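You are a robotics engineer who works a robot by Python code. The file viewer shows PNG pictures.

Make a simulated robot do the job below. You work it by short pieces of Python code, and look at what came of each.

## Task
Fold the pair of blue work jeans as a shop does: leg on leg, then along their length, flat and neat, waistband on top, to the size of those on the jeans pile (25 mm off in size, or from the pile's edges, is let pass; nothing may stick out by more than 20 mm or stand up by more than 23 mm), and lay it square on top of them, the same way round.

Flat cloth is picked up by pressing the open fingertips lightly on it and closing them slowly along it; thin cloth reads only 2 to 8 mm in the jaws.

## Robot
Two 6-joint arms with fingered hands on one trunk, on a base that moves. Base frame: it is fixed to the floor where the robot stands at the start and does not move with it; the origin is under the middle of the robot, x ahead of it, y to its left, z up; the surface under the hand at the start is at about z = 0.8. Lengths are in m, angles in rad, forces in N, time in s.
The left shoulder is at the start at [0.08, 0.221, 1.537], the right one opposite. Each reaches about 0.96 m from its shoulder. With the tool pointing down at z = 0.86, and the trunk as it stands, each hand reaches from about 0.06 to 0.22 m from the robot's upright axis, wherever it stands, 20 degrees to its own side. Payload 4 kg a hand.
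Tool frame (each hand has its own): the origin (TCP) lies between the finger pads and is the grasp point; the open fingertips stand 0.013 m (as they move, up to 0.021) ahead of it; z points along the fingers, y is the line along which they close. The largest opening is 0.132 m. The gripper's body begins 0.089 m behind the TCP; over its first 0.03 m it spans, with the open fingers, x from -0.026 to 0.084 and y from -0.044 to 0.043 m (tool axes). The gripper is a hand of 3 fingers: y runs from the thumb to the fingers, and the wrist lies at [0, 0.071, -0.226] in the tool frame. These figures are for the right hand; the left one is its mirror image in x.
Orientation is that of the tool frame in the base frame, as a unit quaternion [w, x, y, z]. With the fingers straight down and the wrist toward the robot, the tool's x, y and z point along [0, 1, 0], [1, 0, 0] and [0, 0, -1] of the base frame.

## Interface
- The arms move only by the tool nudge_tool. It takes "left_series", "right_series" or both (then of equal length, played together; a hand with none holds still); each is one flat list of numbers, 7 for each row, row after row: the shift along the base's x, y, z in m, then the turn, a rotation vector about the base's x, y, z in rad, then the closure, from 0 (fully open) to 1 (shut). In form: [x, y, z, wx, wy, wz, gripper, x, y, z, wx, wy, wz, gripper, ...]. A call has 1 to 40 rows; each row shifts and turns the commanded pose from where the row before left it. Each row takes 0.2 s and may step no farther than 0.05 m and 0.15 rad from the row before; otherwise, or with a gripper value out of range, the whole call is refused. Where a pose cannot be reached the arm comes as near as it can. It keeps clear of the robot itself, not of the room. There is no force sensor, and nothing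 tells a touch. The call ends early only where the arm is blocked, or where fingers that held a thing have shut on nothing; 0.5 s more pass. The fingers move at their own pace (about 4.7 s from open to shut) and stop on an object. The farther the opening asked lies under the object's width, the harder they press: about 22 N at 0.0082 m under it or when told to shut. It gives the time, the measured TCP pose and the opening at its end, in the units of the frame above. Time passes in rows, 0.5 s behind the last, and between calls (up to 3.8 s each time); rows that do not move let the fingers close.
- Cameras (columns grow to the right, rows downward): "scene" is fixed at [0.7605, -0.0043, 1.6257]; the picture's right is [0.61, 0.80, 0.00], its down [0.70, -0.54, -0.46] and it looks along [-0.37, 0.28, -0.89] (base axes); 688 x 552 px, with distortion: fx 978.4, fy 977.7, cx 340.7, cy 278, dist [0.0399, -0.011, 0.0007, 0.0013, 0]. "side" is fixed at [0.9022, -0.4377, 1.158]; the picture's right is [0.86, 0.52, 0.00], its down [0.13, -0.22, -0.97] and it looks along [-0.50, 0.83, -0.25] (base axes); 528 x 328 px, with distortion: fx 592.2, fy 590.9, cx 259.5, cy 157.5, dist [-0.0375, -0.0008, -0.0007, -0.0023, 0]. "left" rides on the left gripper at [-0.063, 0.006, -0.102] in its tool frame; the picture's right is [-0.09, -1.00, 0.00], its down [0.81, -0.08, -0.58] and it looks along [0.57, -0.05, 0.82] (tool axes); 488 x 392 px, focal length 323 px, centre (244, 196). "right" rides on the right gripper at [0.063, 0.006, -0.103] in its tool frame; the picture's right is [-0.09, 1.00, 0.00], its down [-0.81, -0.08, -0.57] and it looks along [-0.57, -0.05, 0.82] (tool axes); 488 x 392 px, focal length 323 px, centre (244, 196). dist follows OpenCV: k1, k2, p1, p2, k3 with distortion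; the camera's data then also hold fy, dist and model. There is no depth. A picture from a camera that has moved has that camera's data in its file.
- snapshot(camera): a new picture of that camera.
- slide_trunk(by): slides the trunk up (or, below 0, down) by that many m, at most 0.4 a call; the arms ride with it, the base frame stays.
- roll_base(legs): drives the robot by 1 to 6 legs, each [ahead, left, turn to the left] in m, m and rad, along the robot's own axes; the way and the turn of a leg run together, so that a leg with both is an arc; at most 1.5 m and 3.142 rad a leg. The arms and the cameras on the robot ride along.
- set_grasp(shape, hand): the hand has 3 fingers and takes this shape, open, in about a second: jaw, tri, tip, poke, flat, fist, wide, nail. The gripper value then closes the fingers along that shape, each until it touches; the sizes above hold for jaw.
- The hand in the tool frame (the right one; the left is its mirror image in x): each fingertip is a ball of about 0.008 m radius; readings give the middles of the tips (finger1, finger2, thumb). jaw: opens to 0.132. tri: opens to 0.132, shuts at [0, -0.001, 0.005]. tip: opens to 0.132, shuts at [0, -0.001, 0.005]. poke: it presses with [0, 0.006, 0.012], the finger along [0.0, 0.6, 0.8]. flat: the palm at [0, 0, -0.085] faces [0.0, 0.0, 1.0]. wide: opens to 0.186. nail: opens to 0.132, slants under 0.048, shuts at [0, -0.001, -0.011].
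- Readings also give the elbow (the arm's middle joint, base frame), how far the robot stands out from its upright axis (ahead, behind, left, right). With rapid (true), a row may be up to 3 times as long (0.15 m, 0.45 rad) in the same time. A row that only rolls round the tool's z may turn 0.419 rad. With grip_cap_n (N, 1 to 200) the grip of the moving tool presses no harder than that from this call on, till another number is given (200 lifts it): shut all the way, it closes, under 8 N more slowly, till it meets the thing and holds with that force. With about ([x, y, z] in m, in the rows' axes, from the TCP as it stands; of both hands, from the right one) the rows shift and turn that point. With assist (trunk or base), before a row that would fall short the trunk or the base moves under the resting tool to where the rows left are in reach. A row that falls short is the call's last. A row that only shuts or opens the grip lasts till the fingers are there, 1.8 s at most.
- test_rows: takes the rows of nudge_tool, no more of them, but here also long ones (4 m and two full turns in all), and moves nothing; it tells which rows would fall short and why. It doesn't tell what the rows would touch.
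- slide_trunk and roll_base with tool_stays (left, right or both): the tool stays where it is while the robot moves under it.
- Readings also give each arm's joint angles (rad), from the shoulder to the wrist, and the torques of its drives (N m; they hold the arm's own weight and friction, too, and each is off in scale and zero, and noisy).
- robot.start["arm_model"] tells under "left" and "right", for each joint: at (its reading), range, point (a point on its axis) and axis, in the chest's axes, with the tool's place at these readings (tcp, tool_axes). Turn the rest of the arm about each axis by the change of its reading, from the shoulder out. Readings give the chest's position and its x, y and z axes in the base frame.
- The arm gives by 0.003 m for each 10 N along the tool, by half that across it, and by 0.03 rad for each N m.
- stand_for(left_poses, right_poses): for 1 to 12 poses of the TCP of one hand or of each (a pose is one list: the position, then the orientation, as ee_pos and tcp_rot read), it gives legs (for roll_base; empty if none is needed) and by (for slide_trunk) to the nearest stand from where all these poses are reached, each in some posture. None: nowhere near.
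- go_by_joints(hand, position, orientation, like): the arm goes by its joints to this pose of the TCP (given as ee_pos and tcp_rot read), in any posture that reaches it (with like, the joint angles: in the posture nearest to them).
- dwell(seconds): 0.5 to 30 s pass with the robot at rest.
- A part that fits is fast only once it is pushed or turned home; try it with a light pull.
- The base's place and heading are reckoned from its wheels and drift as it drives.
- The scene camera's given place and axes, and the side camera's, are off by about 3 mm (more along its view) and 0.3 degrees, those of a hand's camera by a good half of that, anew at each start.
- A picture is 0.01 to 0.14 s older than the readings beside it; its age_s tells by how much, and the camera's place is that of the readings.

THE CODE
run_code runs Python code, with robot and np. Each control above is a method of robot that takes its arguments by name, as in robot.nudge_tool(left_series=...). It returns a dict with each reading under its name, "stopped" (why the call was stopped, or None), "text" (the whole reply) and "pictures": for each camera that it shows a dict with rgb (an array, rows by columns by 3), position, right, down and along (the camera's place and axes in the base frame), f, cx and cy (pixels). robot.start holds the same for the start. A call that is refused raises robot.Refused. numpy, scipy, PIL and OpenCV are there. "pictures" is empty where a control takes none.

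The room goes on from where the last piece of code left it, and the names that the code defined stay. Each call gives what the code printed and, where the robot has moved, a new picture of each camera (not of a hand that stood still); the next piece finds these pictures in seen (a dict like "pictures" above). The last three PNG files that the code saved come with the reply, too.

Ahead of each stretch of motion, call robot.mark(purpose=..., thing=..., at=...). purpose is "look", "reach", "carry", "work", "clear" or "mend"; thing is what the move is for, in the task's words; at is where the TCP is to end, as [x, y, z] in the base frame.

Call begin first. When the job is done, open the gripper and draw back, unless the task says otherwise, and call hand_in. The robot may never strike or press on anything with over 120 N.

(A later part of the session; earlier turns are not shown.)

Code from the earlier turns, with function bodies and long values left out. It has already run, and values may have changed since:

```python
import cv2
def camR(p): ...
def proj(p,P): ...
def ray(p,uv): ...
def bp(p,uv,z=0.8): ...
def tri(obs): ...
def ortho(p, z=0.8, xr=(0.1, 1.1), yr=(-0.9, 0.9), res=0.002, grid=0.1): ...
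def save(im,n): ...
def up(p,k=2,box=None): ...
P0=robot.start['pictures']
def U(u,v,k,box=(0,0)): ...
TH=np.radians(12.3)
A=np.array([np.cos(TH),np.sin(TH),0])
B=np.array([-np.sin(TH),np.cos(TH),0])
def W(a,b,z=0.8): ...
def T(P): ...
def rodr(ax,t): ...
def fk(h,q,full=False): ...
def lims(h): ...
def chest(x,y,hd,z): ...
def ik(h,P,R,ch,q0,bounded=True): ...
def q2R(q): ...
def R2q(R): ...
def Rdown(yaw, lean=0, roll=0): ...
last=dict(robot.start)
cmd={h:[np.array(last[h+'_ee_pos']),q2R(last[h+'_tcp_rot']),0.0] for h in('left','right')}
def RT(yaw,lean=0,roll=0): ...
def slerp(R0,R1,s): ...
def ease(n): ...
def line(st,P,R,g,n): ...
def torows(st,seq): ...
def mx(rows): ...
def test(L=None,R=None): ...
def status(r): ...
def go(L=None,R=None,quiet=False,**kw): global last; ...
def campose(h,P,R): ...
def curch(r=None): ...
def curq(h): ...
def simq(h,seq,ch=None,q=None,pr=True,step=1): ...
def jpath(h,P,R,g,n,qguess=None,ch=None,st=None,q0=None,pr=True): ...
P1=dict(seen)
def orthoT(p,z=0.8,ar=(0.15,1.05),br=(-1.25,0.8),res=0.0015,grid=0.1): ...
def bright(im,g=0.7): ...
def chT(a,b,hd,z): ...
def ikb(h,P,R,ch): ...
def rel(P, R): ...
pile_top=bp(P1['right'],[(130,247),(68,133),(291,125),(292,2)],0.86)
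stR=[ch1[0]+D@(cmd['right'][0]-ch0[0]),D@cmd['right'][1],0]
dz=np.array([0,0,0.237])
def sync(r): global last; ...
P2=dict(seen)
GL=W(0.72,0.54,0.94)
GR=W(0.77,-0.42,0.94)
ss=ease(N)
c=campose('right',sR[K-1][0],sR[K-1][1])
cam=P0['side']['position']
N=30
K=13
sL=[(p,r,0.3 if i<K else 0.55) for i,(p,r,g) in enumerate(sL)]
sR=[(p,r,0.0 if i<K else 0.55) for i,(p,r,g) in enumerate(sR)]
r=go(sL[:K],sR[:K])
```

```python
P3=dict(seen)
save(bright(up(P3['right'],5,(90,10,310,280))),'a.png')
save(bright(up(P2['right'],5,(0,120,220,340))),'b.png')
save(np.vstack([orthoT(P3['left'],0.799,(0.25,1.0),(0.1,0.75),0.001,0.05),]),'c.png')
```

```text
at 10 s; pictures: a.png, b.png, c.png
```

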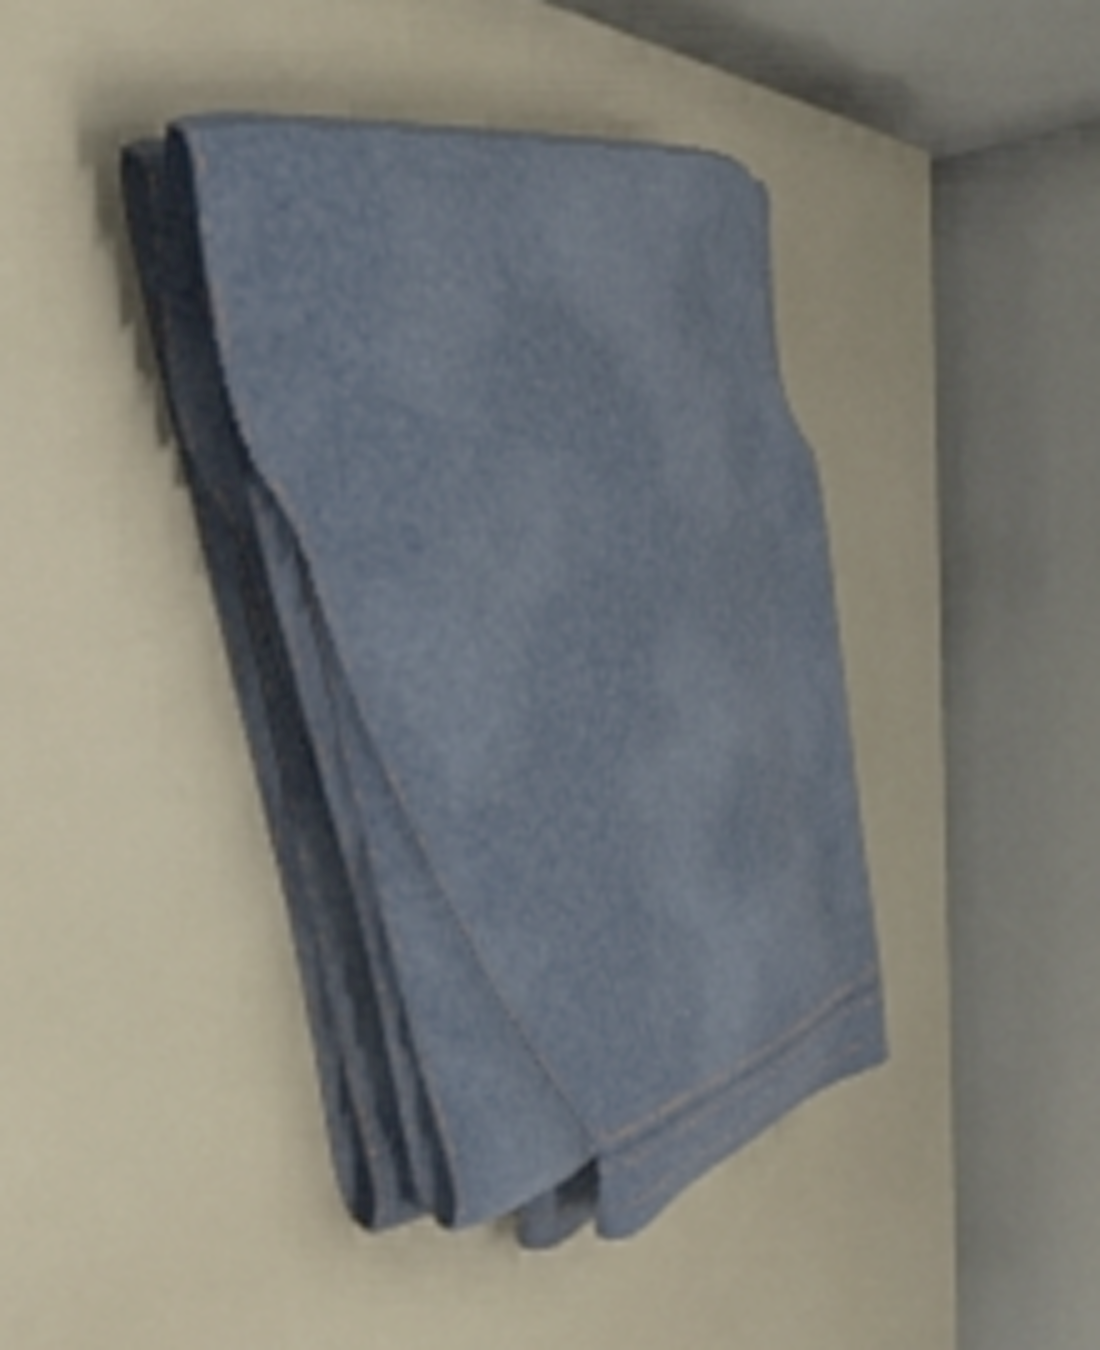

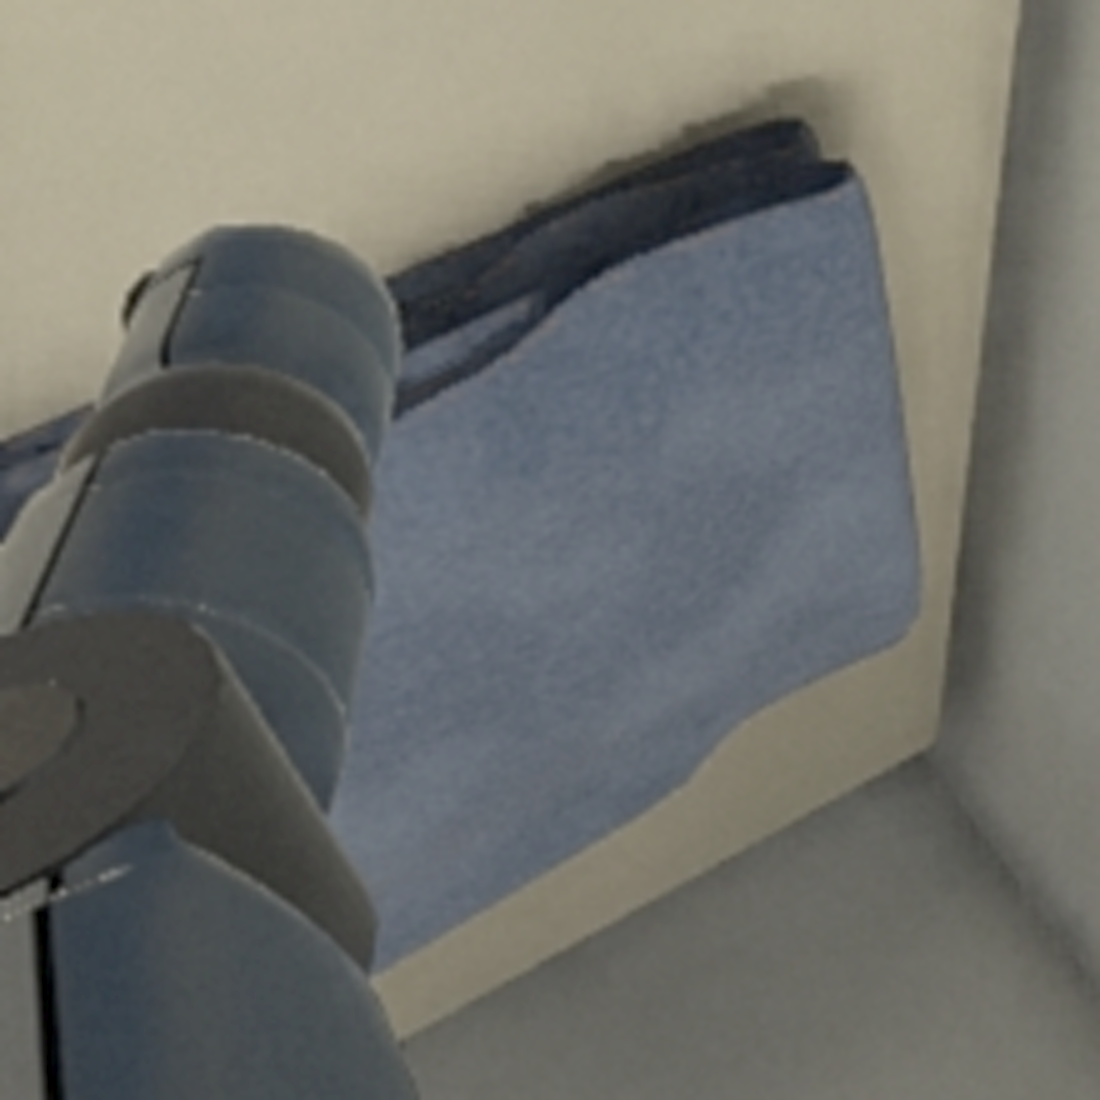

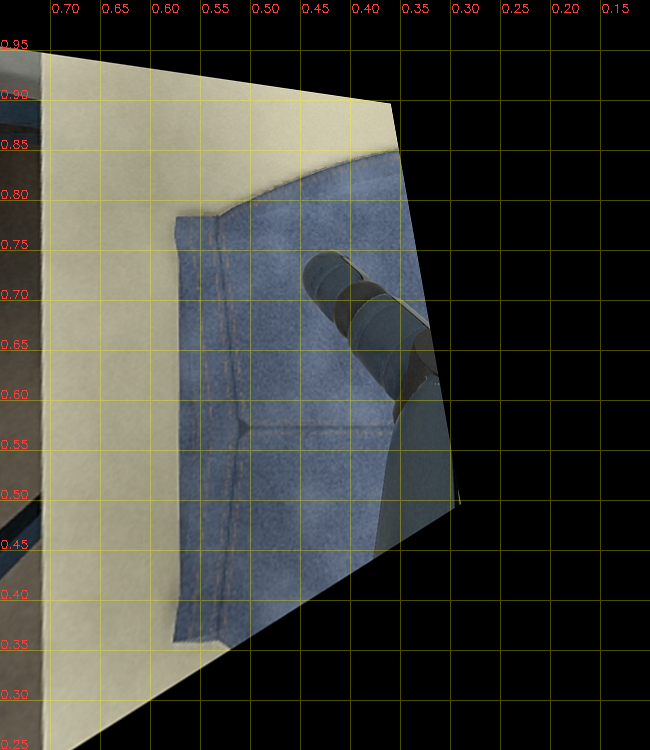

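```python
def tt(name,obs): X,e=tri(obs); print(name,T(X),[x.tolist() for x in e]); return X
b1=(20,0);b3=(90,10);b2=(0,120)
r1,r2,r3=P1['right'],P2['right'],P3['right']
tt('table corner',[(r1,U(1310,852,5,b1)),(r3,U(932,150,5,b3)),(r2,U(935,745,5,b2))])
tt('waist centre-fold corner',[(r1,U(551,1241,5,b1)),(r3,U(889,1059,5,b3))])
tt('crotch',[(r1,U(1135,822,5,b1)),(r3,U(815,455,5,b3)),(r2,U(690,783,5,b2))])
tt('upper fold1 corner',[(r1,U(240,665,5,b1)),(r3,U(450,1228,5,b3))])
tt('lower fold1 corner',[(r1,U(153,562,5,b1)),(r3,U(366,1230,5,b3))])
tt('upper fold2 outer',[(r2,U(855,170,5,b2)),(r3,U(175,123,5,b3))])
tt('lower fold2 outer',[(r2,U(803,123,5,b2)),(r3,U(127,146,5,b3))])
tt('fold2 inner',[(r1,U(1357,625,5,b1)),(r3,U(750,168,5,b3)),(r2,U(917,618,5,b2))])
tt('waist seam outer',[(r1,U(398,858,5,b1)),(r3,U(598,1155,5,b3))])
tt('hem outer',[(r1,U(1068,140,5,b1)),(r2,U(535,295,5,b2)),(r3,U(250,490,5,b3))])
l3=P3['left']; l2=P2['left']
tt('waist centre',[(P0['scene'],U(1295,218,2)),(P0['side'],U(1025,558,3)),(l3,(310,277))])
tt('far notch',[(P0['left'],U(789,768,3)),(P0['side'],U(1504,732,3)),(l2,(267,126))])
tt('crotch jeans',[(P3['scene'],(527,247)),(P0['side'],U(958,662,3))])
save(bright(up(l3,5,(230,90,380,392))),'a.png')
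save(bright(up(l2,5,(240,260,420,392))),'b.png')
save(bright(up(P3['side'],6,(220,140,480,230))),'c.png')
print('far hem',T(bp(r2,[(126,20),(0,23),(125,0)],0.80)))
```

```text
table corner [ 0.9718 -1.0693  0.8069] [[0.2, 0.8], [-0.7, 1.2], [1.1, -0.8]]
waist centre-fold corner [ 0.5619 -0.9533  0.8487] [[0.3, 0.6], [-0.5, 0.0]]
crotch [ 0.8204 -0.9171  0.8452] [[0.6, 0.7], [-0.4, 0.2], [-0.3, -0.5]]
upper fold1 corner [ 0.5607 -0.7013  0.8444] [[0.9, 1.1], [-0.8, 0.2]]
lower fold1 corner [ 0.5571 -0.691   0.8137] [[0.8, 1.0], [-0.8, 0.3]]
upper fold2 outer [ 0.8877 -0.6425  0.8408] [[0.3, -0.6], [0.6, 0.6]]
lower fold2 outer [ 0.8906 -0.6498  0.8055] [[0.4, -0.6], [0.6, 0.6]]
fold2 inner [ 0.9129 -0.8583  0.8607] [[0.4, 1.5], [-1.7, 1.2], [1.2, -0.5]]
waist seam outer [ 0.5712 -0.7611  0.855 ] [[0.5, 0.8], [-0.7, 0.1]]
hem outer [ 0.7929 -0.6549  0.838 ] [[0.2, 1.3], [1.2, -0.4], [-0.9, 1.0]]
waist centre [0.5771 0.5089 0.8062] [[-3.9, 4.9], [-0.4, -1.7], [-2.7, -1.6]]
far notch [0.8666 0.2893 0.803 ] [[-1.2, -1.6], [-2.0, 0.1], [-1.4, 1.6]]
crotch jeans [0.5785 0.3052 0.8015] [[1.3, 0.7], [-0.9, -0.1]]
far hem [[ 0.8492 -0.4715  0.8   ]
 [ 0.7305 -0.4695  0.8   ]
 [ 0.8494 -0.4516  0.8   ]]
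at 10 s; pictures: a.png, b.png, c.png
```

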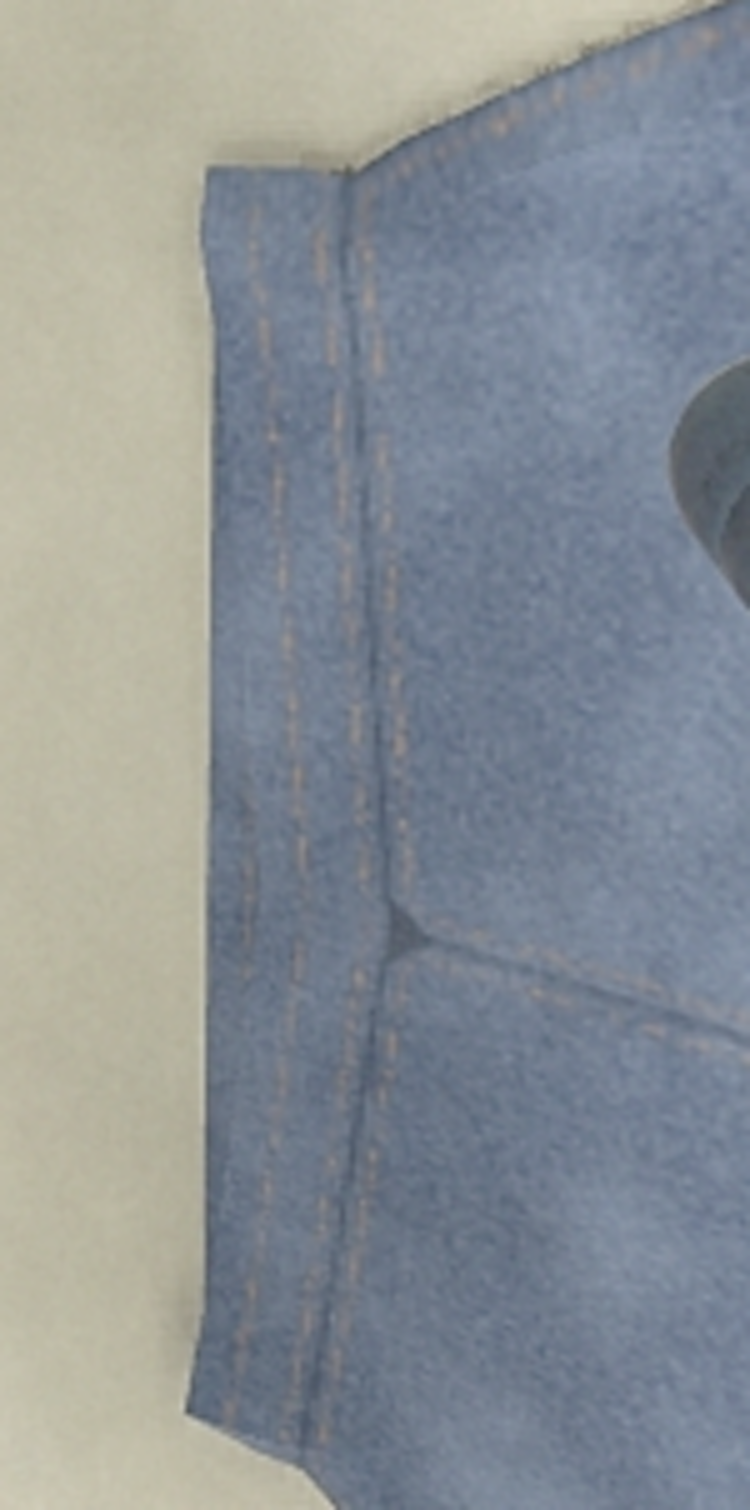

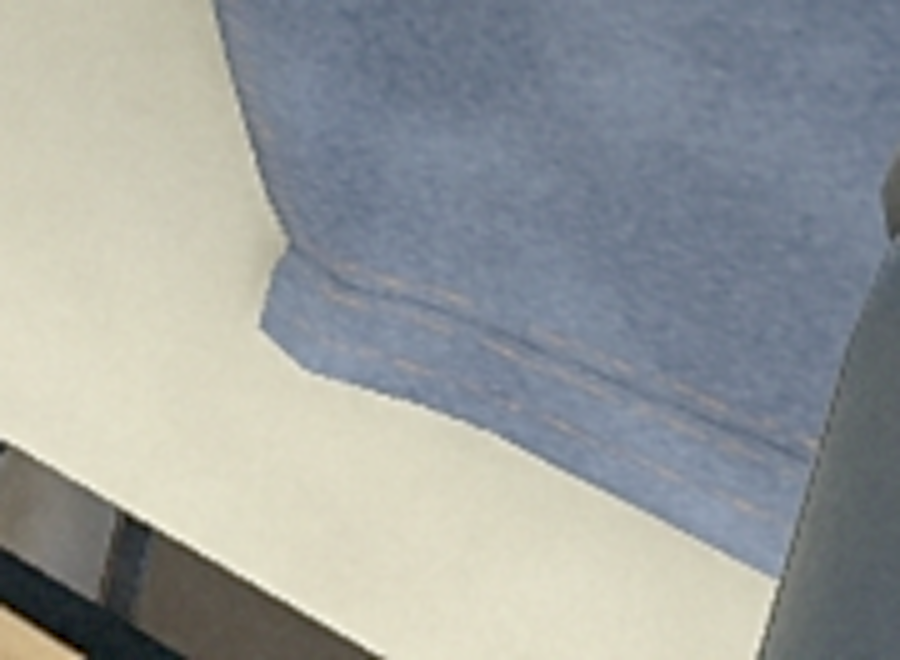

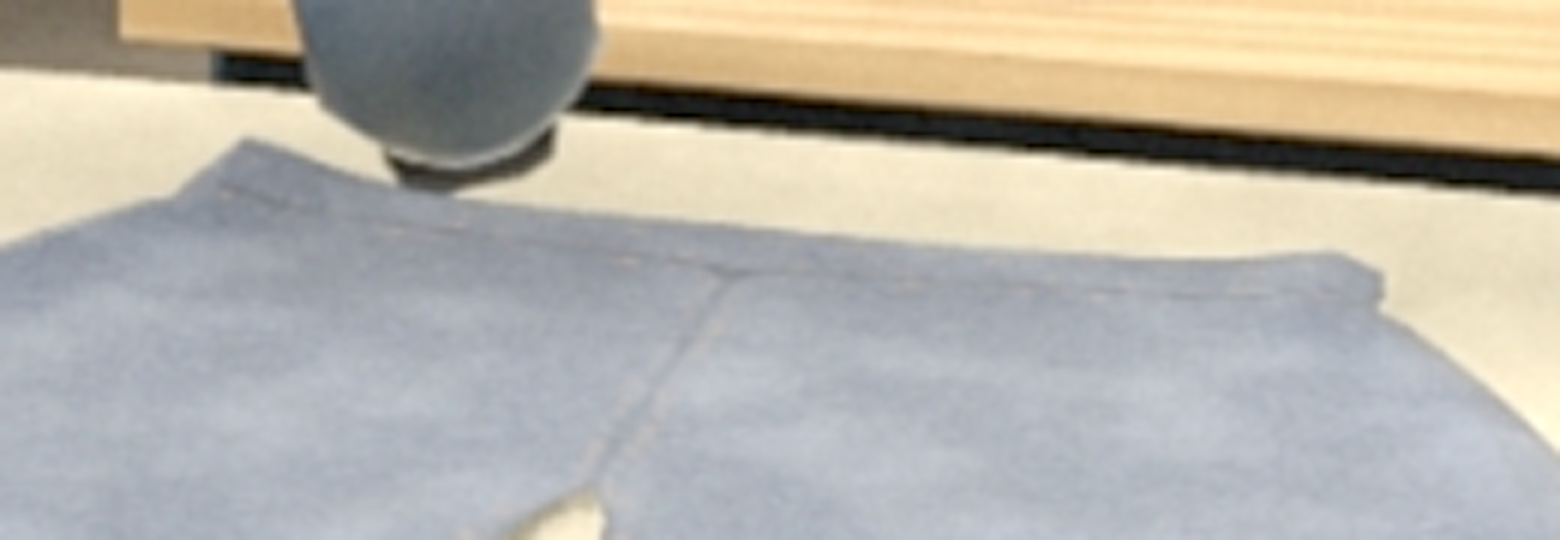

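```python
def orthoF(p,z,o,ang,ur,vr,res=0.0006,grid=0.05):
    ca,sa=np.cos(np.radians(ang)),np.sin(np.radians(ang)); Uv=ca*A+sa*B; Vv=-sa*A+ca*B
    vs=np.arange(vr[1],vr[0],-res); us=np.arange(ur[1],ur[0],-res); Vg,Ug=np.meshgrid(vs,us)
    Pw=W(o[0],o[1],z)+Ug.ravel()[:,None]*Uv+Vg.ravel()[:,None]*Vv
    uv=proj(p,Pw).astype(np.float32)
    im=cv2.remap(np.ascontiguousarray(p['rgb']),uv[:,0].reshape(Ug.shape),uv[:,1].reshape(Ug.shape),cv2.INTER_CUBIC); im=bright(im)
    ov=im.copy(); gu=np.arange(np.ceil(ur[0]/grid-1e-6)*grid,ur[1],grid); gv=np.arange(np.ceil(vr[0]/grid-1e-6)*grid,vr[1],grid)
    for x in gu: r=int(round((ur[1]-x)/res)); cv2.line(ov,(0,r),(im.shape[1],r),(255,255,0),1)
    for y in gv: c=int(round((vr[1]-y)/res)); cv2.line(ov,(c,0),(c,im.shape[0]),(255,255,0),1)
    im=cv2.addWeighted(ov,0.3,im,0.7,0)
    for x in gu: r=int(round((ur[1]-x)/res)); cv2.putText(im,'%.2f'%x,(0,r-2),cv2.FONT_HERSHEY_SIMPLEX,0.4,(255,30,30),1)
    for y in gv: c=int(round((vr[1]-y)/res)); cv2.putText(im,'%.2f'%y,(c+1,12),cv2.FONT_HERSHEY_SIMPLEX,0.4,(255,30,30),1)
    return im
save(np.hstack([orthoF(p,0.848,(0.562,-0.953),8,(-0.05,0.43),(-0.04,0.34)) for p in (r1,r3)]),'a.png')
tt('notch',[(r1,U(1165,82,5,b1)),(r2,U(605,268,5,b2)),(r3,U(237,425,5,b3))])
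tt('notch2',[(r1,U(1050,205,5,b1)),(r2,U(512,355,5,b2)),(r3,U(297,530,5,b3))])
im=np.maximum.reduce([orthoT(p,0.803,(0.2,1.0),(-0.55,0.7),0.001,0) for p in (P3['scene'],)])
ims=[orthoT(p,0.803,(0.2,1.0),(-0.55,0.7),0.001,0.05) for p in (P3['scene'],P0['right'],P3['side'])]
out=ims[2].copy()
for im,p in ((ims[1],P0['right']),(ims[0],P3['scene'])):
    m=orthoT(p,0.803,(0.2,1.0),(-0.55,0.7),0.001,0).sum(2)>0; out[m]=im[m]
save(out,'b.png')
```

```text
notch [ 0.8069 -0.6377  0.8571] [[-0.7, 1.3], [2.6, 0.6], [-2.0, 1.4]]
notch2 [ 0.7818 -0.6651  0.8455] [[0.4, 1.1], [0.7, -0.9], [-0.4, 1.0]]
at 10 s; pictures: a.png, b.png
```

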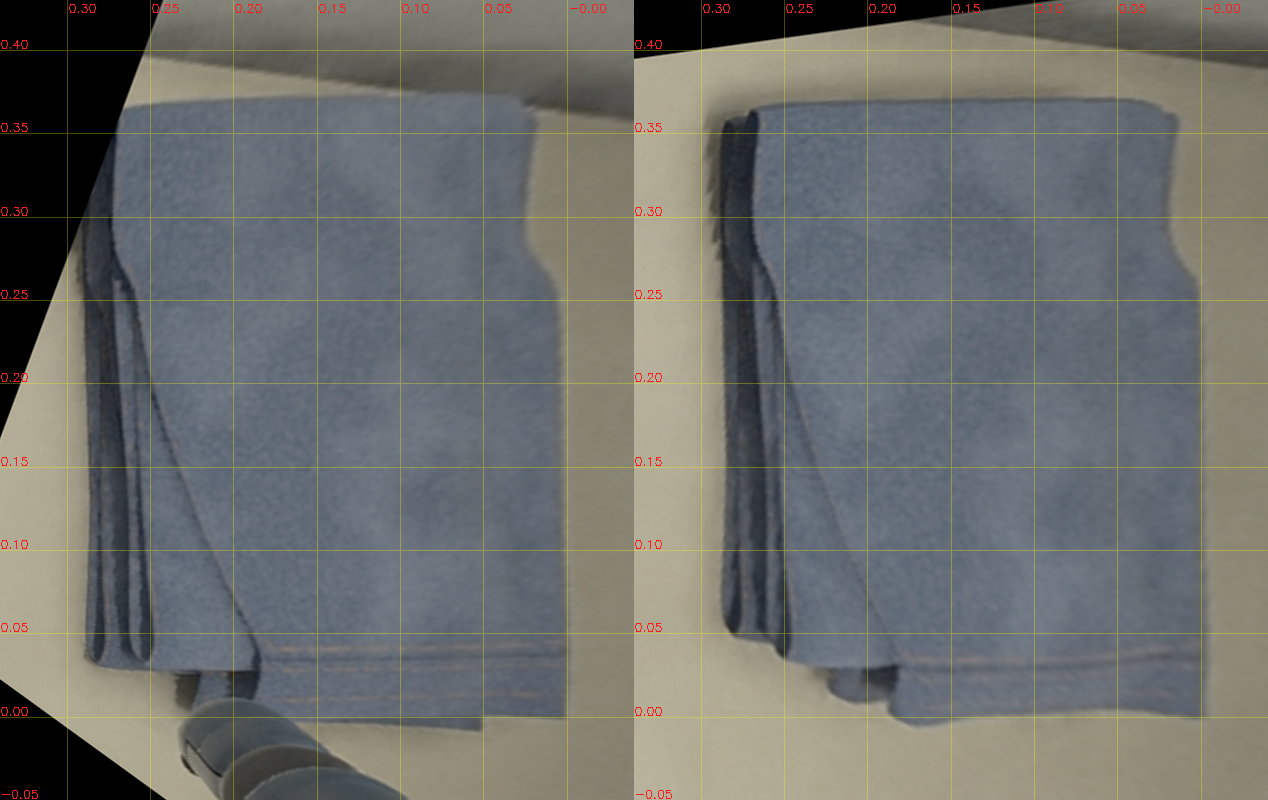

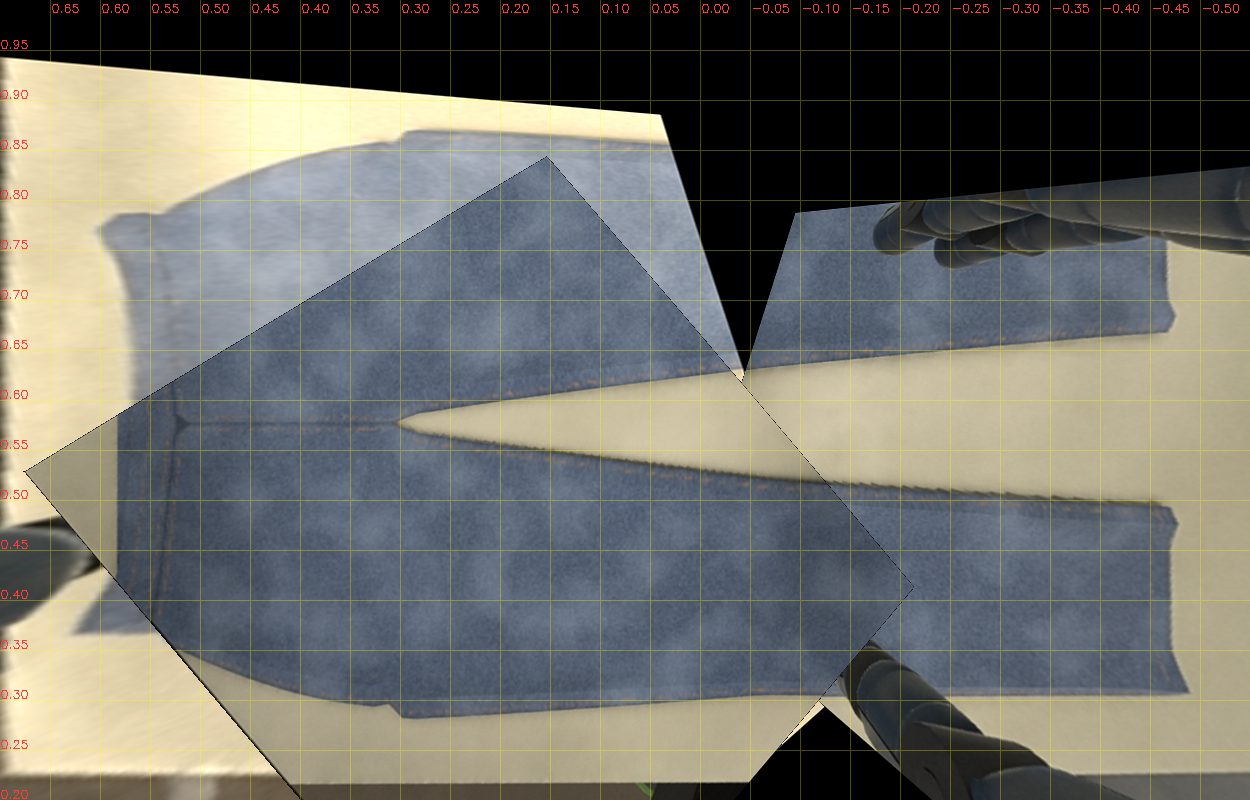

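```python
r=go(sL[K:],sR[K:])
if not r['stopped']:
    robot.mark(purpose='reach',thing='far waist corner and far hem of the jeans',at=list(GR))
    r=robot.slide_trunk(by=-0.237); sync(r); status(r); print(r['trunk travel left (down, up)'],r['left_elbow'],r['right_elbow'])
```

```text
t 14.3 stopped None base [0.0613, 0.0145, 0.208] chest [0.0653, 0.0148, 1.5371]
left abz [0.7193 0.5401 1.1773] err [-0.0007  0.0001  0.0003] rot [ 0.002 -0.001 -0.005] w 0.0594 q [0.571, 0.712, 0.0, 1.346, 0.36, -1.447, 2.639] 
   tq [0.05, 19.44, 0.15, 6.14, 0.18, 0.41, -0.19] tips [[-0.0129, 0.0384, 0.0048], [0.0115, 0.0388, 0.0049], [0.0002, -0.0387, 0.0047]]
right abz [ 0.7708 -0.4204  1.1762] err [ 0.0008 -0.0004 -0.0008] rot [-0.     0.003  0.001] w 0.0594 q [0.342, 0.7, 0.0, 1.367, 0.225, -1.4, 2.833] 
   tq [1.2, 28.93, 0.1, 7.75, 0.01, 0.46, -0.17] tips [[0.0119, 0.0372, 0.0049], [-0.0116, 0.0371, 0.0054], [-0.0004, -0.04, 0.0037]]
t 17.9 stopped None base [0.0613, 0.0145, 0.208] chest [0.0643, 0.0145, 1.3007]
left abz [0.7189 0.54   0.9407] err [0. 0. 0.] rot [0. 0. 0.] w 0.0594 q [0.571, 0.714, 0.0, 1.342, 0.36, -1.443, 2.637] 
   tq [0.02, 20.02, -0.09, 6.16, 0.18, 0.42, -0.21] tips [[-0.0129, 0.0384, 0.0048], [0.0115, 0.0388, 0.0049], [0.0002, -0.0387, 0.0047]]
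right abz [ 0.771  -0.4201  0.9391] err [0. 0. 0.] rot [0. 0. 0.] w 0.0594 q [0.34, 0.702, 0.0, 1.36, 0.223, -1.396, 2.833] 
   tq [0.07, 28.95, -0.55, 7.49, -0.12, 0.68, -0.07] tips [[0.0119, 0.0372, 0.0049], [-0.0116, 0.0371, 0.0054], [-0.0004, -0.04, 0.0037]]
[-0.553, 0.287] [0.287, 0.439, 1.042] [0.454, -0.221, 1.039]
at 18 s; pictures: scene, right, left, side
```

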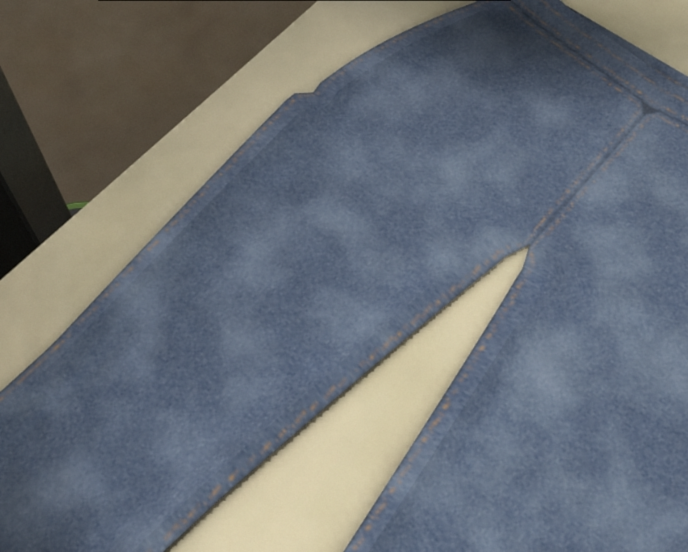

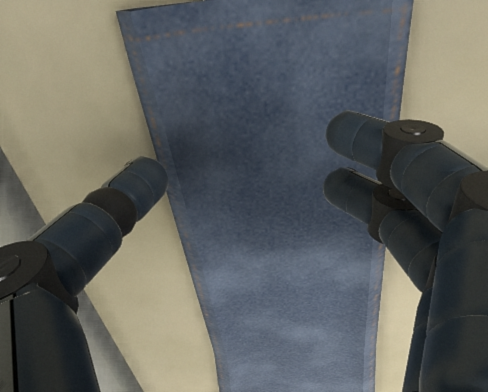

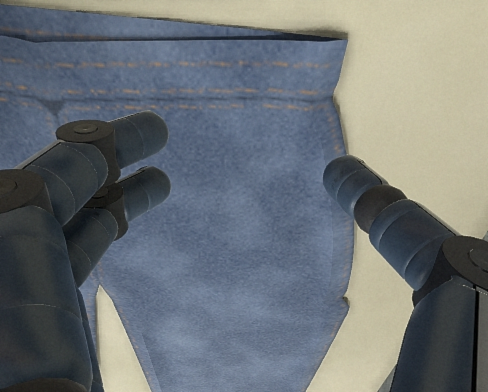

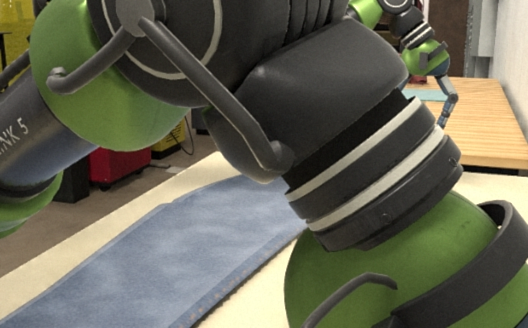

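```python
P4=dict(seen)
save(np.hstack([orthoT(P4['left'],0.805,(0.55,0.92),(0.35,0.65),0.0005,0.05),orthoT(P4['right'],0.805,(0.55,0.92),(-0.55,-0.25),0.0005,0.05)]),'a.png')
save(up(P4['left'],3),'b.png')
tt('far waist corner',[(P4['left'],(348,40)),(l3,U(207,167,5,(230,90))),(l2,U(262,325,5,(240,260)))])
tt('far waist seam',[(P4['left'],(333,96)),(l3,U(352,174,5,(230,90))),(l2,U(291,243,5,(240,260)))])
tt('waist centre',[(P4['left'],(57,104)),(l3,U(403,937,5,(230,90)))])
tt('far hem corner',[(P4['right'],(116,11)),(r2,(126,20))])
```

```text
far waist corner [0.7843 0.5709 0.8056] [[-2.8, 0.3], [-0.4, -0.1], [-1.1, -0.4]]
far waist seam [0.7837 0.5319 0.8039] [[-3.1, 1.1], [-1.5, 0.0], [-1.2, -1.2]]
waist centre [0.5756 0.5065 0.8008] [[-3.8, 0.7], [0.2, -1.9]]
far hem corner [ 0.8462 -0.4686  0.8079] [[0.9, -0.4], [0.6, -0.1]]
at 18 s; pictures: a.png, b.png
```

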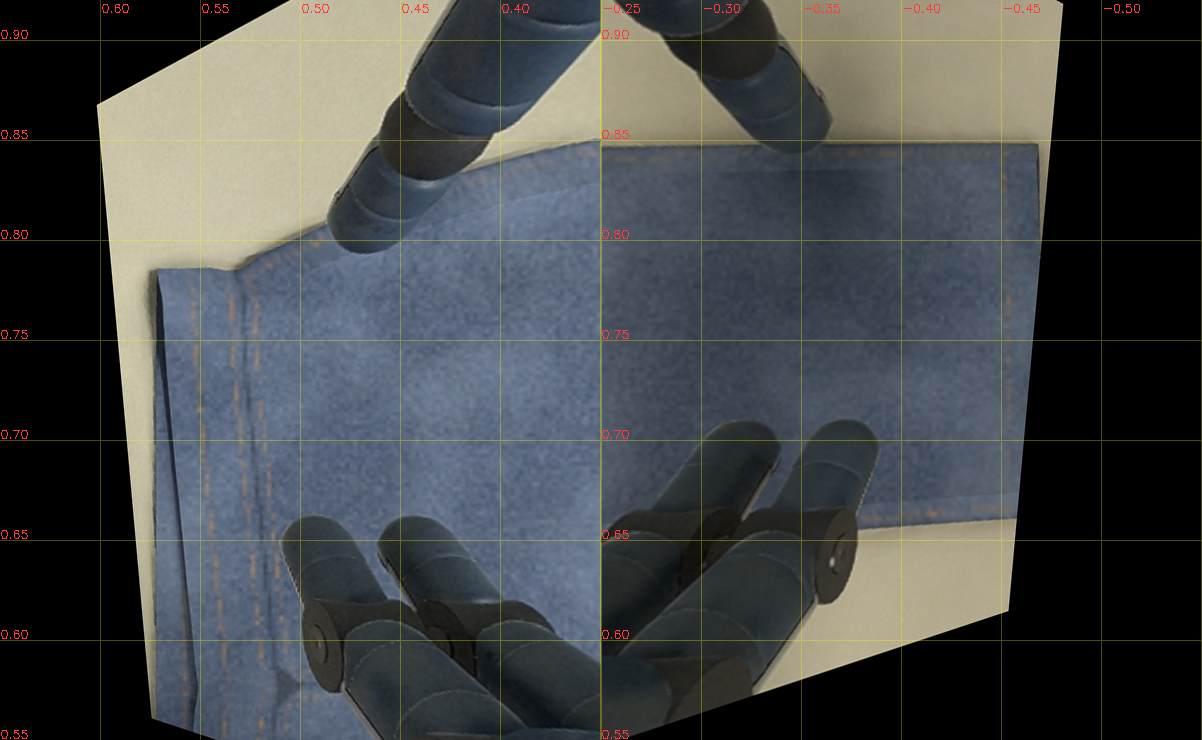

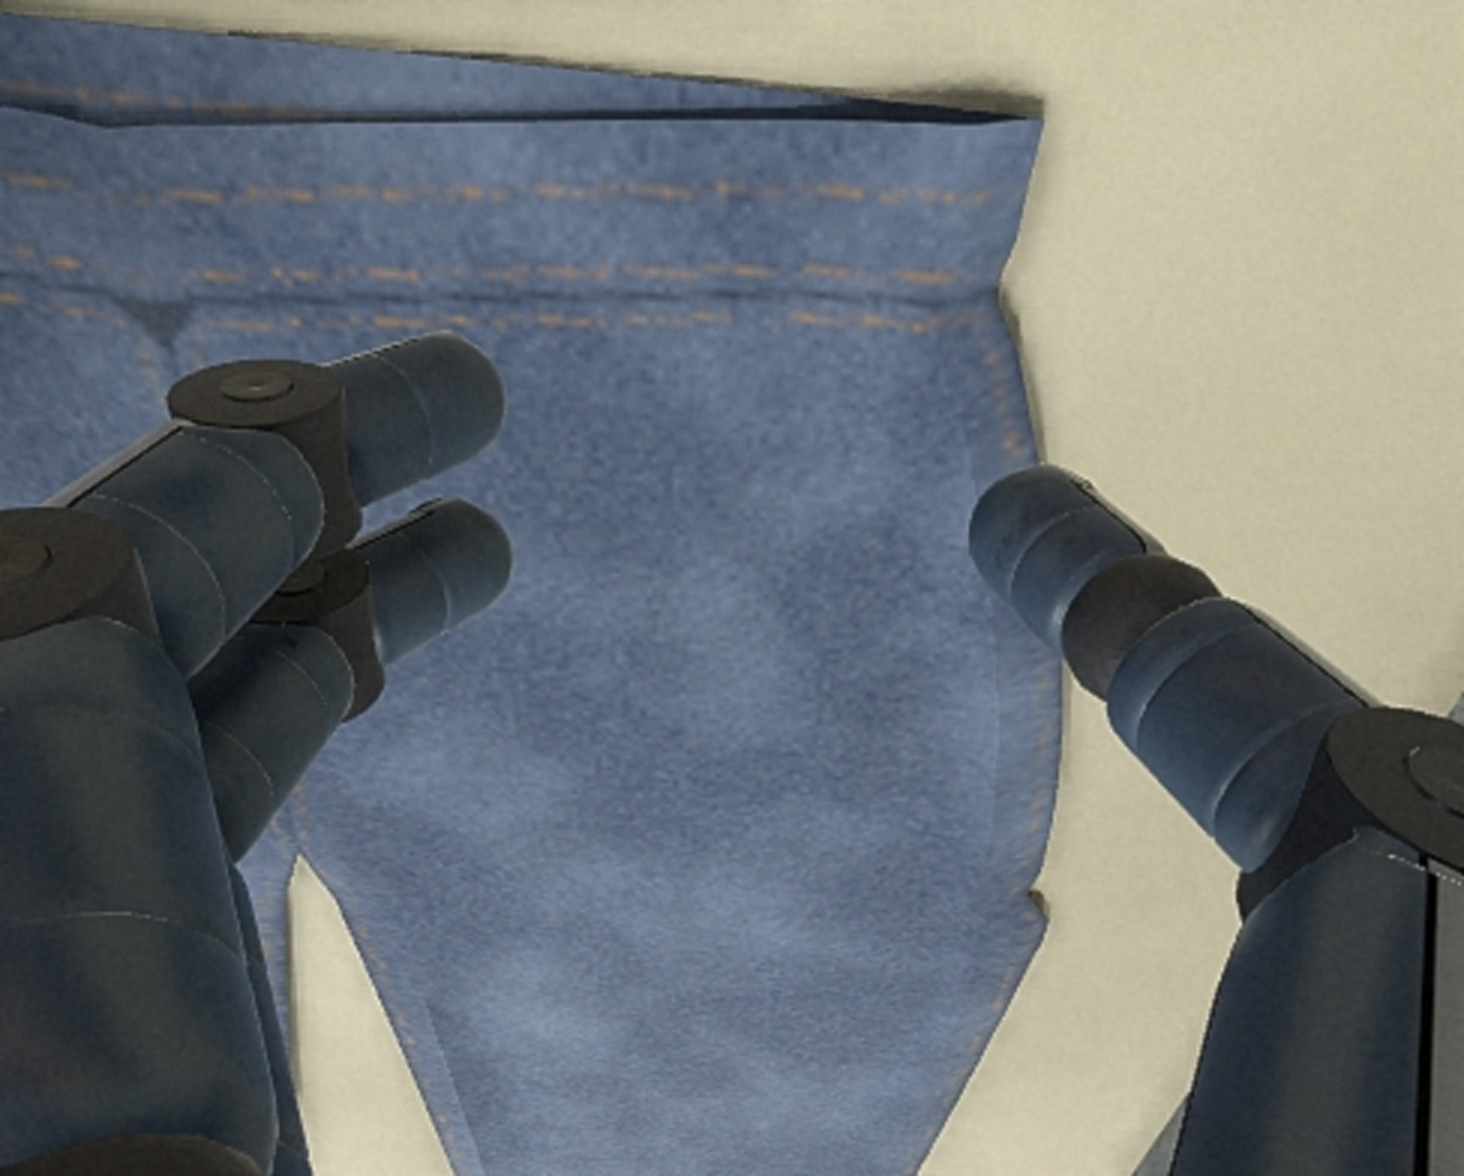

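```python
def path(st,wps,ns,g=None):
    # wps: list of (P,R,g); smooth spline through them, rows per leg in ns
    from scipy.interpolate import PchipInterpolator
    ts=np.r_[0,np.cumsum(ns)]; Ps=np.array([st[0]]+[w[0] for w in wps]); Rs=[st[1]]+[w[1] for w in wps]; gs=[st[2]]+[w[2] for w in wps]
    f=PchipInterpolator(ts,Ps); out=[]
    for t in range(1,ts[-1]+1):
        k=np.searchsorted(ts,t)-1; s=(t-ts[k])/(ts[k+1]-ts[k])
        out.append((f(t),slerp(Rs[k],Rs[k+1],s),gs[k]+(gs[k+1]-gs[k])*s))
    return out
Rg=RT(180,2)
print(Rg[:,2]@A)
gl=W(0.757,0.53,0.8135); gr=W(0.819,-0.425,0.8135)
L=path(cmd['left'],[(gl+[0,0,0.035],Rg,0.55),(gl+[0,0,0.005],Rg,0.55),(gl,Rg,0.55)],[4,3,2])
R=path(cmd['right'],[(gr+[0,0,0.035],Rg,0.55),(gr+[0,0,0.005],Rg,0.55),(gr,Rg,0.55)],[4,3,2])
simq('left',L,step=9);simq('right',R,step=9)
r=robot.test_rows(left_series=torows(cmd['left'],L),right_series=torows(cmd['right'],R)); print(r['text'])
if 'fall short' not in r['text']:
    robot.mark(purpose='reach',thing='far waist corner and far hem of the jeans',at=list(gr))
    r=go(L,R)
```

```text
-0.03489949670250097
0 [ 0.55  0.74  1.22  0.35 -1.35  2.62] 0.0000
8 [ 0.51  0.78  0.85  0.35 -1.06  2.55] 0.0000
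0 [ 0.33  0.75  1.2   0.22 -1.29  2.82] 0.0000
8 [ 0.32  0.85  0.72  0.24 -0.95  2.74] 0.0000
every row is in reach
left fingertips at the last pose, as now bent (base frame): [[0.587, 0.683, 0.81], [0.592, 0.66, 0.81], [0.665, 0.688, 0.808]]
right fingertips at the last pose, as now bent (base frame): [[0.857, -0.261, 0.81], [0.852, -0.237, 0.81], [0.929, -0.233, 0.808]]
t 20.1 stopped None base [0.0613, 0.0145, 0.208] chest [0.0633, 0.0141, 1.301]
left abz [0.757  0.5304 0.8156] err [-0.      0.0004  0.0021] rot [-0.002  0.002  0.004] w 0.0598 q [0.517, 0.764, 0.0, 0.885, 0.349, -1.075, 2.555] 
   tq [-0.76, 18.34, -0.18, 4.85, -0.2, 0.31, -0.24] tips [[-0.0129, 0.0384, 0.0048], [0.0115, 0.0388, 0.0049], [0.0002, -0.0387, 0.0047]]
right abz [ 0.8191 -0.4253  0.8152] err [ 0.0001 -0.0003  0.0017] rot [-0.002 -0.004  0.001] w 0.0594 q [0.318, 0.831, 0.0, 0.757, 0.241, -0.96, 2.744] 
   tq [0.72, 28.1, -0.56, 6.3, -0.21, 0.4, -0.17] tips [[0.0119, 0.0372, 0.0049], [-0.0116, 0.0371, 0.0054], [-0.0004, -0.04, 0.0037]]
at 20 s; pictures: scene, right, left, side
```

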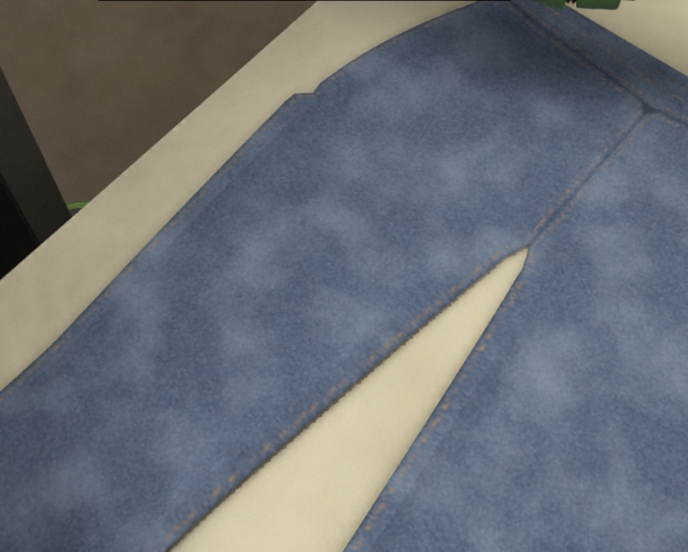

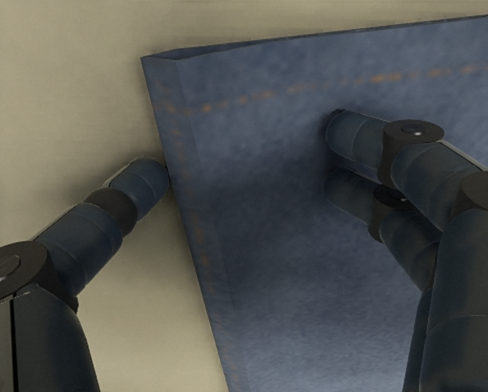

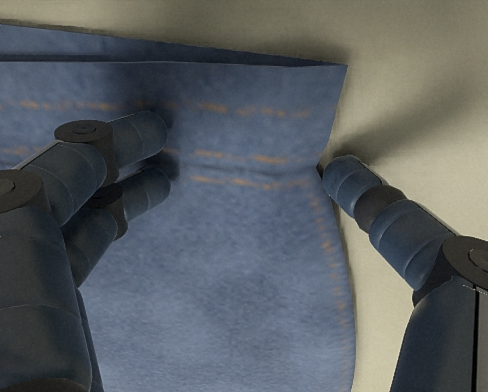

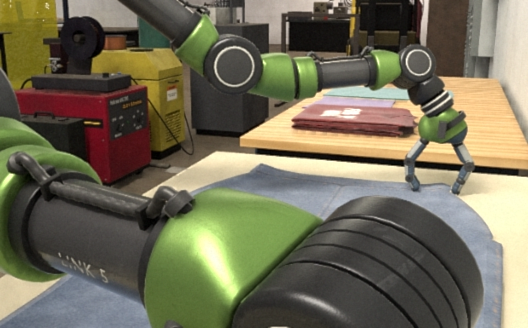

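```python
P5=dict(seen)
save(bright(up(P5['left'],4,(90,30,420,260))),'a.png'); save(bright(up(P5['right'],4,(90,30,420,260))),'b.png')
def sift_tri(p,q,z0=0.805,ar=(0.6,0.9),br=(0.4,0.6),res=0.0005):
    # plane sweep by patch correlation
    out=[]
    zs=np.arange(z0-0.012,z0+0.0121,0.001)
    g=lambda im: cv2.GaussianBlur(im.astype(np.float32).mean(2),(0,0),1.2)-cv2.GaussianBlur(im.astype(np.float32).mean(2),(0,0),8)
    for z in zs:
        a=g(orthoT(p,z,ar,br,res,0)); b=g(orthoT(q,z,ar,br,res,0))
        out.append((a*b).sum()/np.sqrt((a*a).sum()*(b*b).sum()+1e-9))
    return zs,np.array(out)
for nm,h,ar,br in [('L band','left',(0.73,0.775),(0.52,0.565)),('L hip','left',(0.72,0.78),(0.46,0.51)),('R hem','right',(0.795,0.84),(-0.465,-0.42)),('R leg','right',(0.79,0.83),(-0.42,-0.37))]:
    zs,c=sift_tri(P4[h],P5[h],0.805,ar,br); print(nm,zs[c.argmax()].round(4),c.round(2))
```

```text
L band 0.807 [-0.19 -0.24 -0.23 -0.17 -0.07  0.06  0.18  0.29  0.4   0.5   0.6   0.68  0.75  0.8   0.82  0.79  0.74  0.66  0.56  0.46  0.36  0.28  0.2   0.14
  0.09]
L hip 0.805 [0.04 0.03 0.03 0.03 0.03 0.04 0.08 0.17 0.3  0.44 0.61 0.72 0.77 0.72 0.61 0.47 0.32 0.21 0.12 0.07 0.05 0.04 0.04 0.04 0.05]
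R hem 0.81 [0.06 0.04 0.03 0.01 0.01 0.01 0.03 0.05 0.09 0.16 0.23 0.31 0.39 0.47 0.53 0.57 0.59 0.59 0.58 0.55 0.52 0.49 0.45 0.42 0.38]
R leg 0.806 [ 0.04  0.05  0.07  0.09  0.1   0.12  0.14  0.18  0.24  0.31  0.39  0.46  0.52  0.54  0.51  0.45  0.37  0.29  0.21  0.12  0.04 -0.03 -0.08 -0.11
 -0.13]
at 20 s; pictures: a.png, b.png
```

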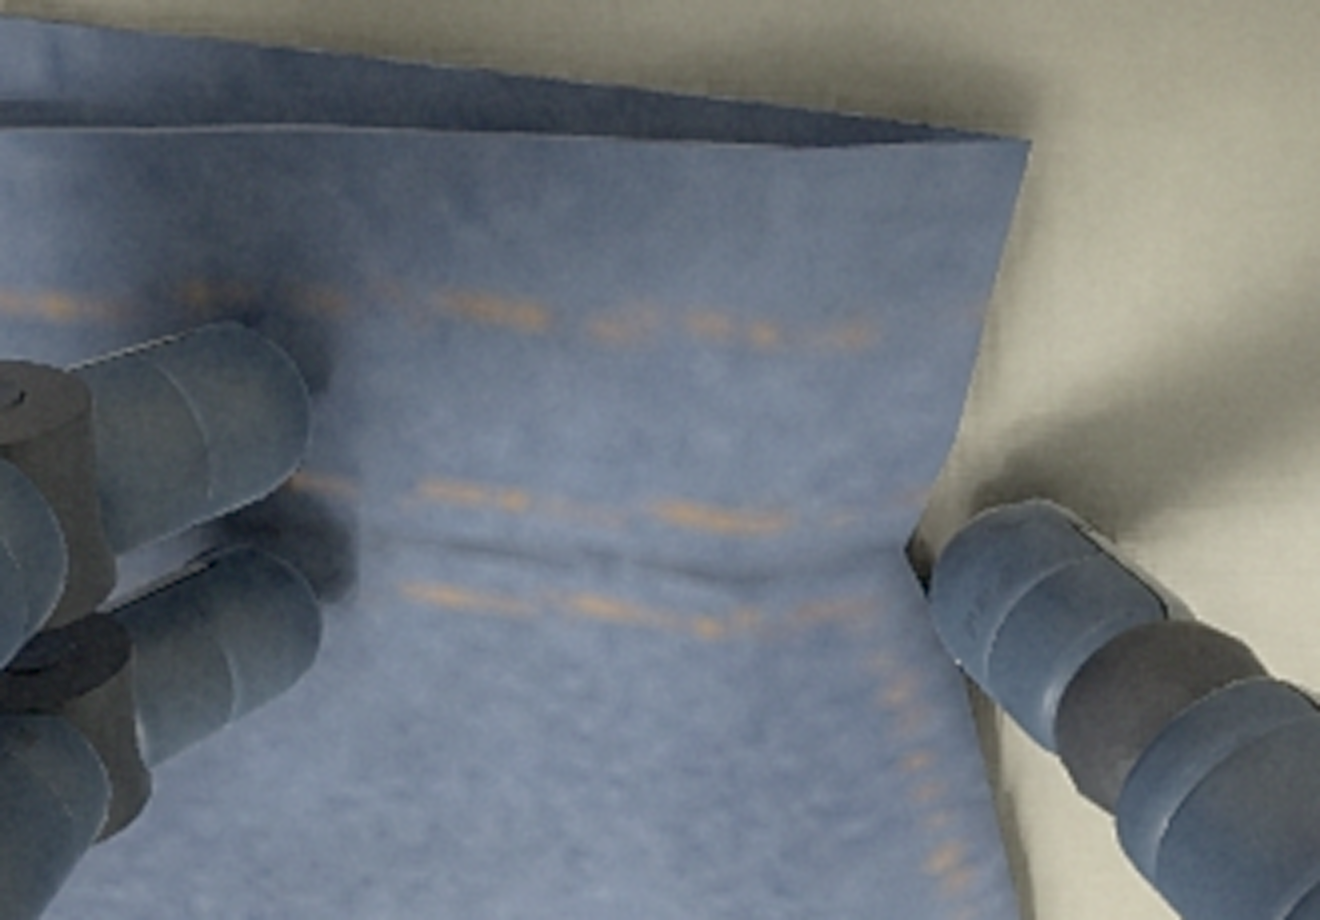

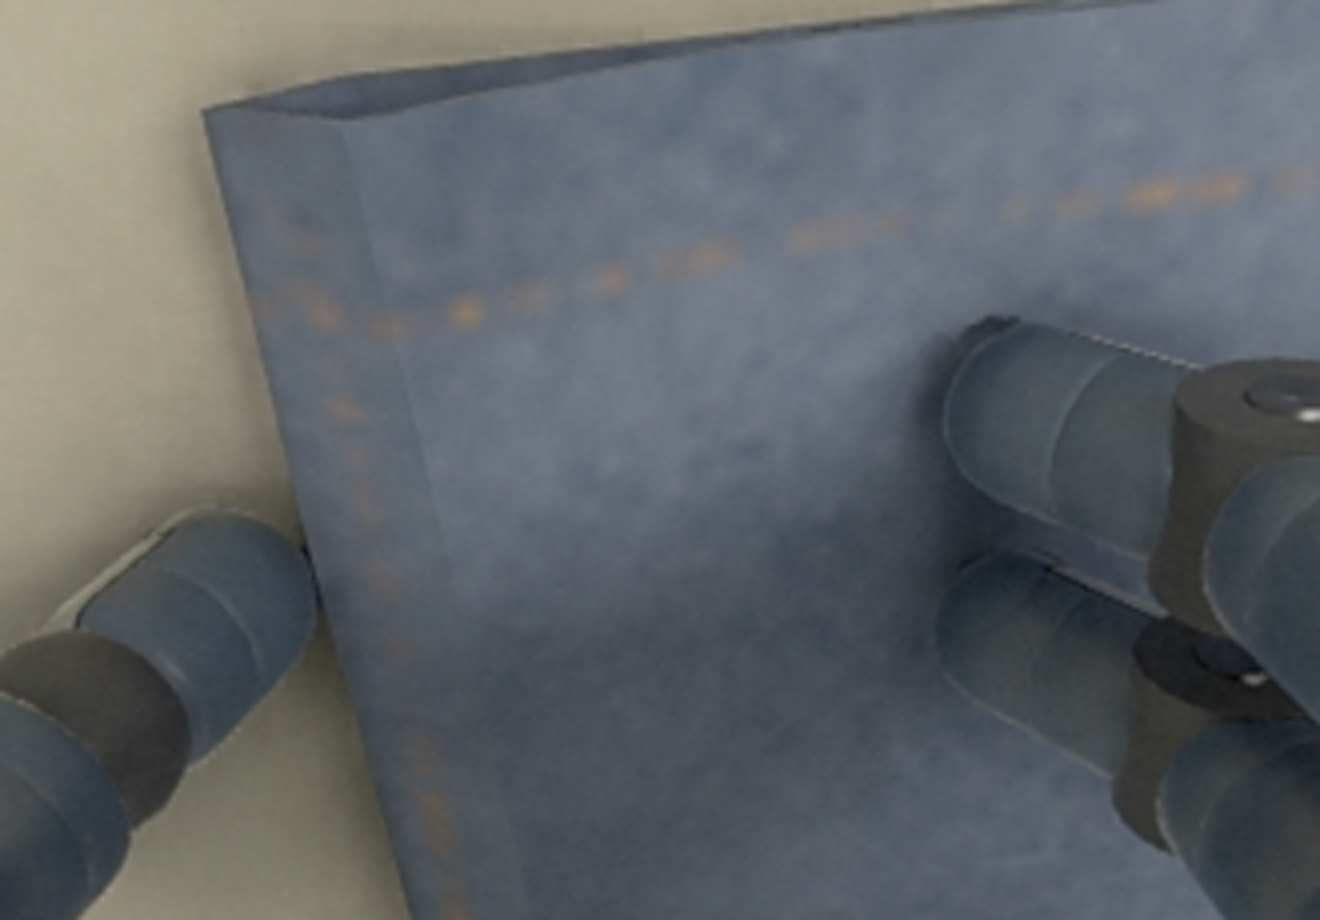

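```python
def closing(st,dP,n=12,down=0.0025,g1=1.0,hold=3):
    p,R,g=st; p=p-[0,0,down]; out=[(p,R,g)]
    for i in range(1,n+1): out.append((p+dP*i/n,R,g+(g1-g)*i/n))
    return out+[out[-1]]*hold
robot.mark(purpose='work',thing='far edge of the jeans (pinch)',at=list(gr-0.028*A))
r=go(closing(cmd['left'],-0.028*A),closing(cmd['right'],-0.028*A))
```

```text
t 23.5 stopped None base [0.0614, 0.0145, 0.208] chest [0.0638, 0.014, 1.3008]
left abz [0.7304 0.53   0.814 ] err [ 0.0014 -0.      0.003 ] rot [ 0.001 -0.003  0.001] w 0.0166 q [0.539, 0.668, 0.0, 1.051, 0.354, -1.147, 2.557] 
   tq [1.65, 16.01, -0.17, 4.42, -0.82, -0.18, -0.36] tips [[-0.0123, 0.0088, 0.002], [0.0127, 0.0109, 0.0029], [-0.0001, -0.0102, 0.0002]]
right abz [ 0.7921 -0.4247  0.8133] err [0.0011 0.0003 0.0023] rot [-0.002 -0.004  0.001] w 0.0133 q [0.332, 0.717, 0.0, 0.965, 0.237, -1.051, 2.752] 
   tq [1.74, 24.69, -1.41, 5.53, -0.56, -0.02, -0.2] tips [[0.0122, 0.0079, 0.0025], [-0.0111, 0.0095, 0.0026], [0.0002, -0.0089, 0.0]]
at 24 s; pictures: scene, right, left, side
```

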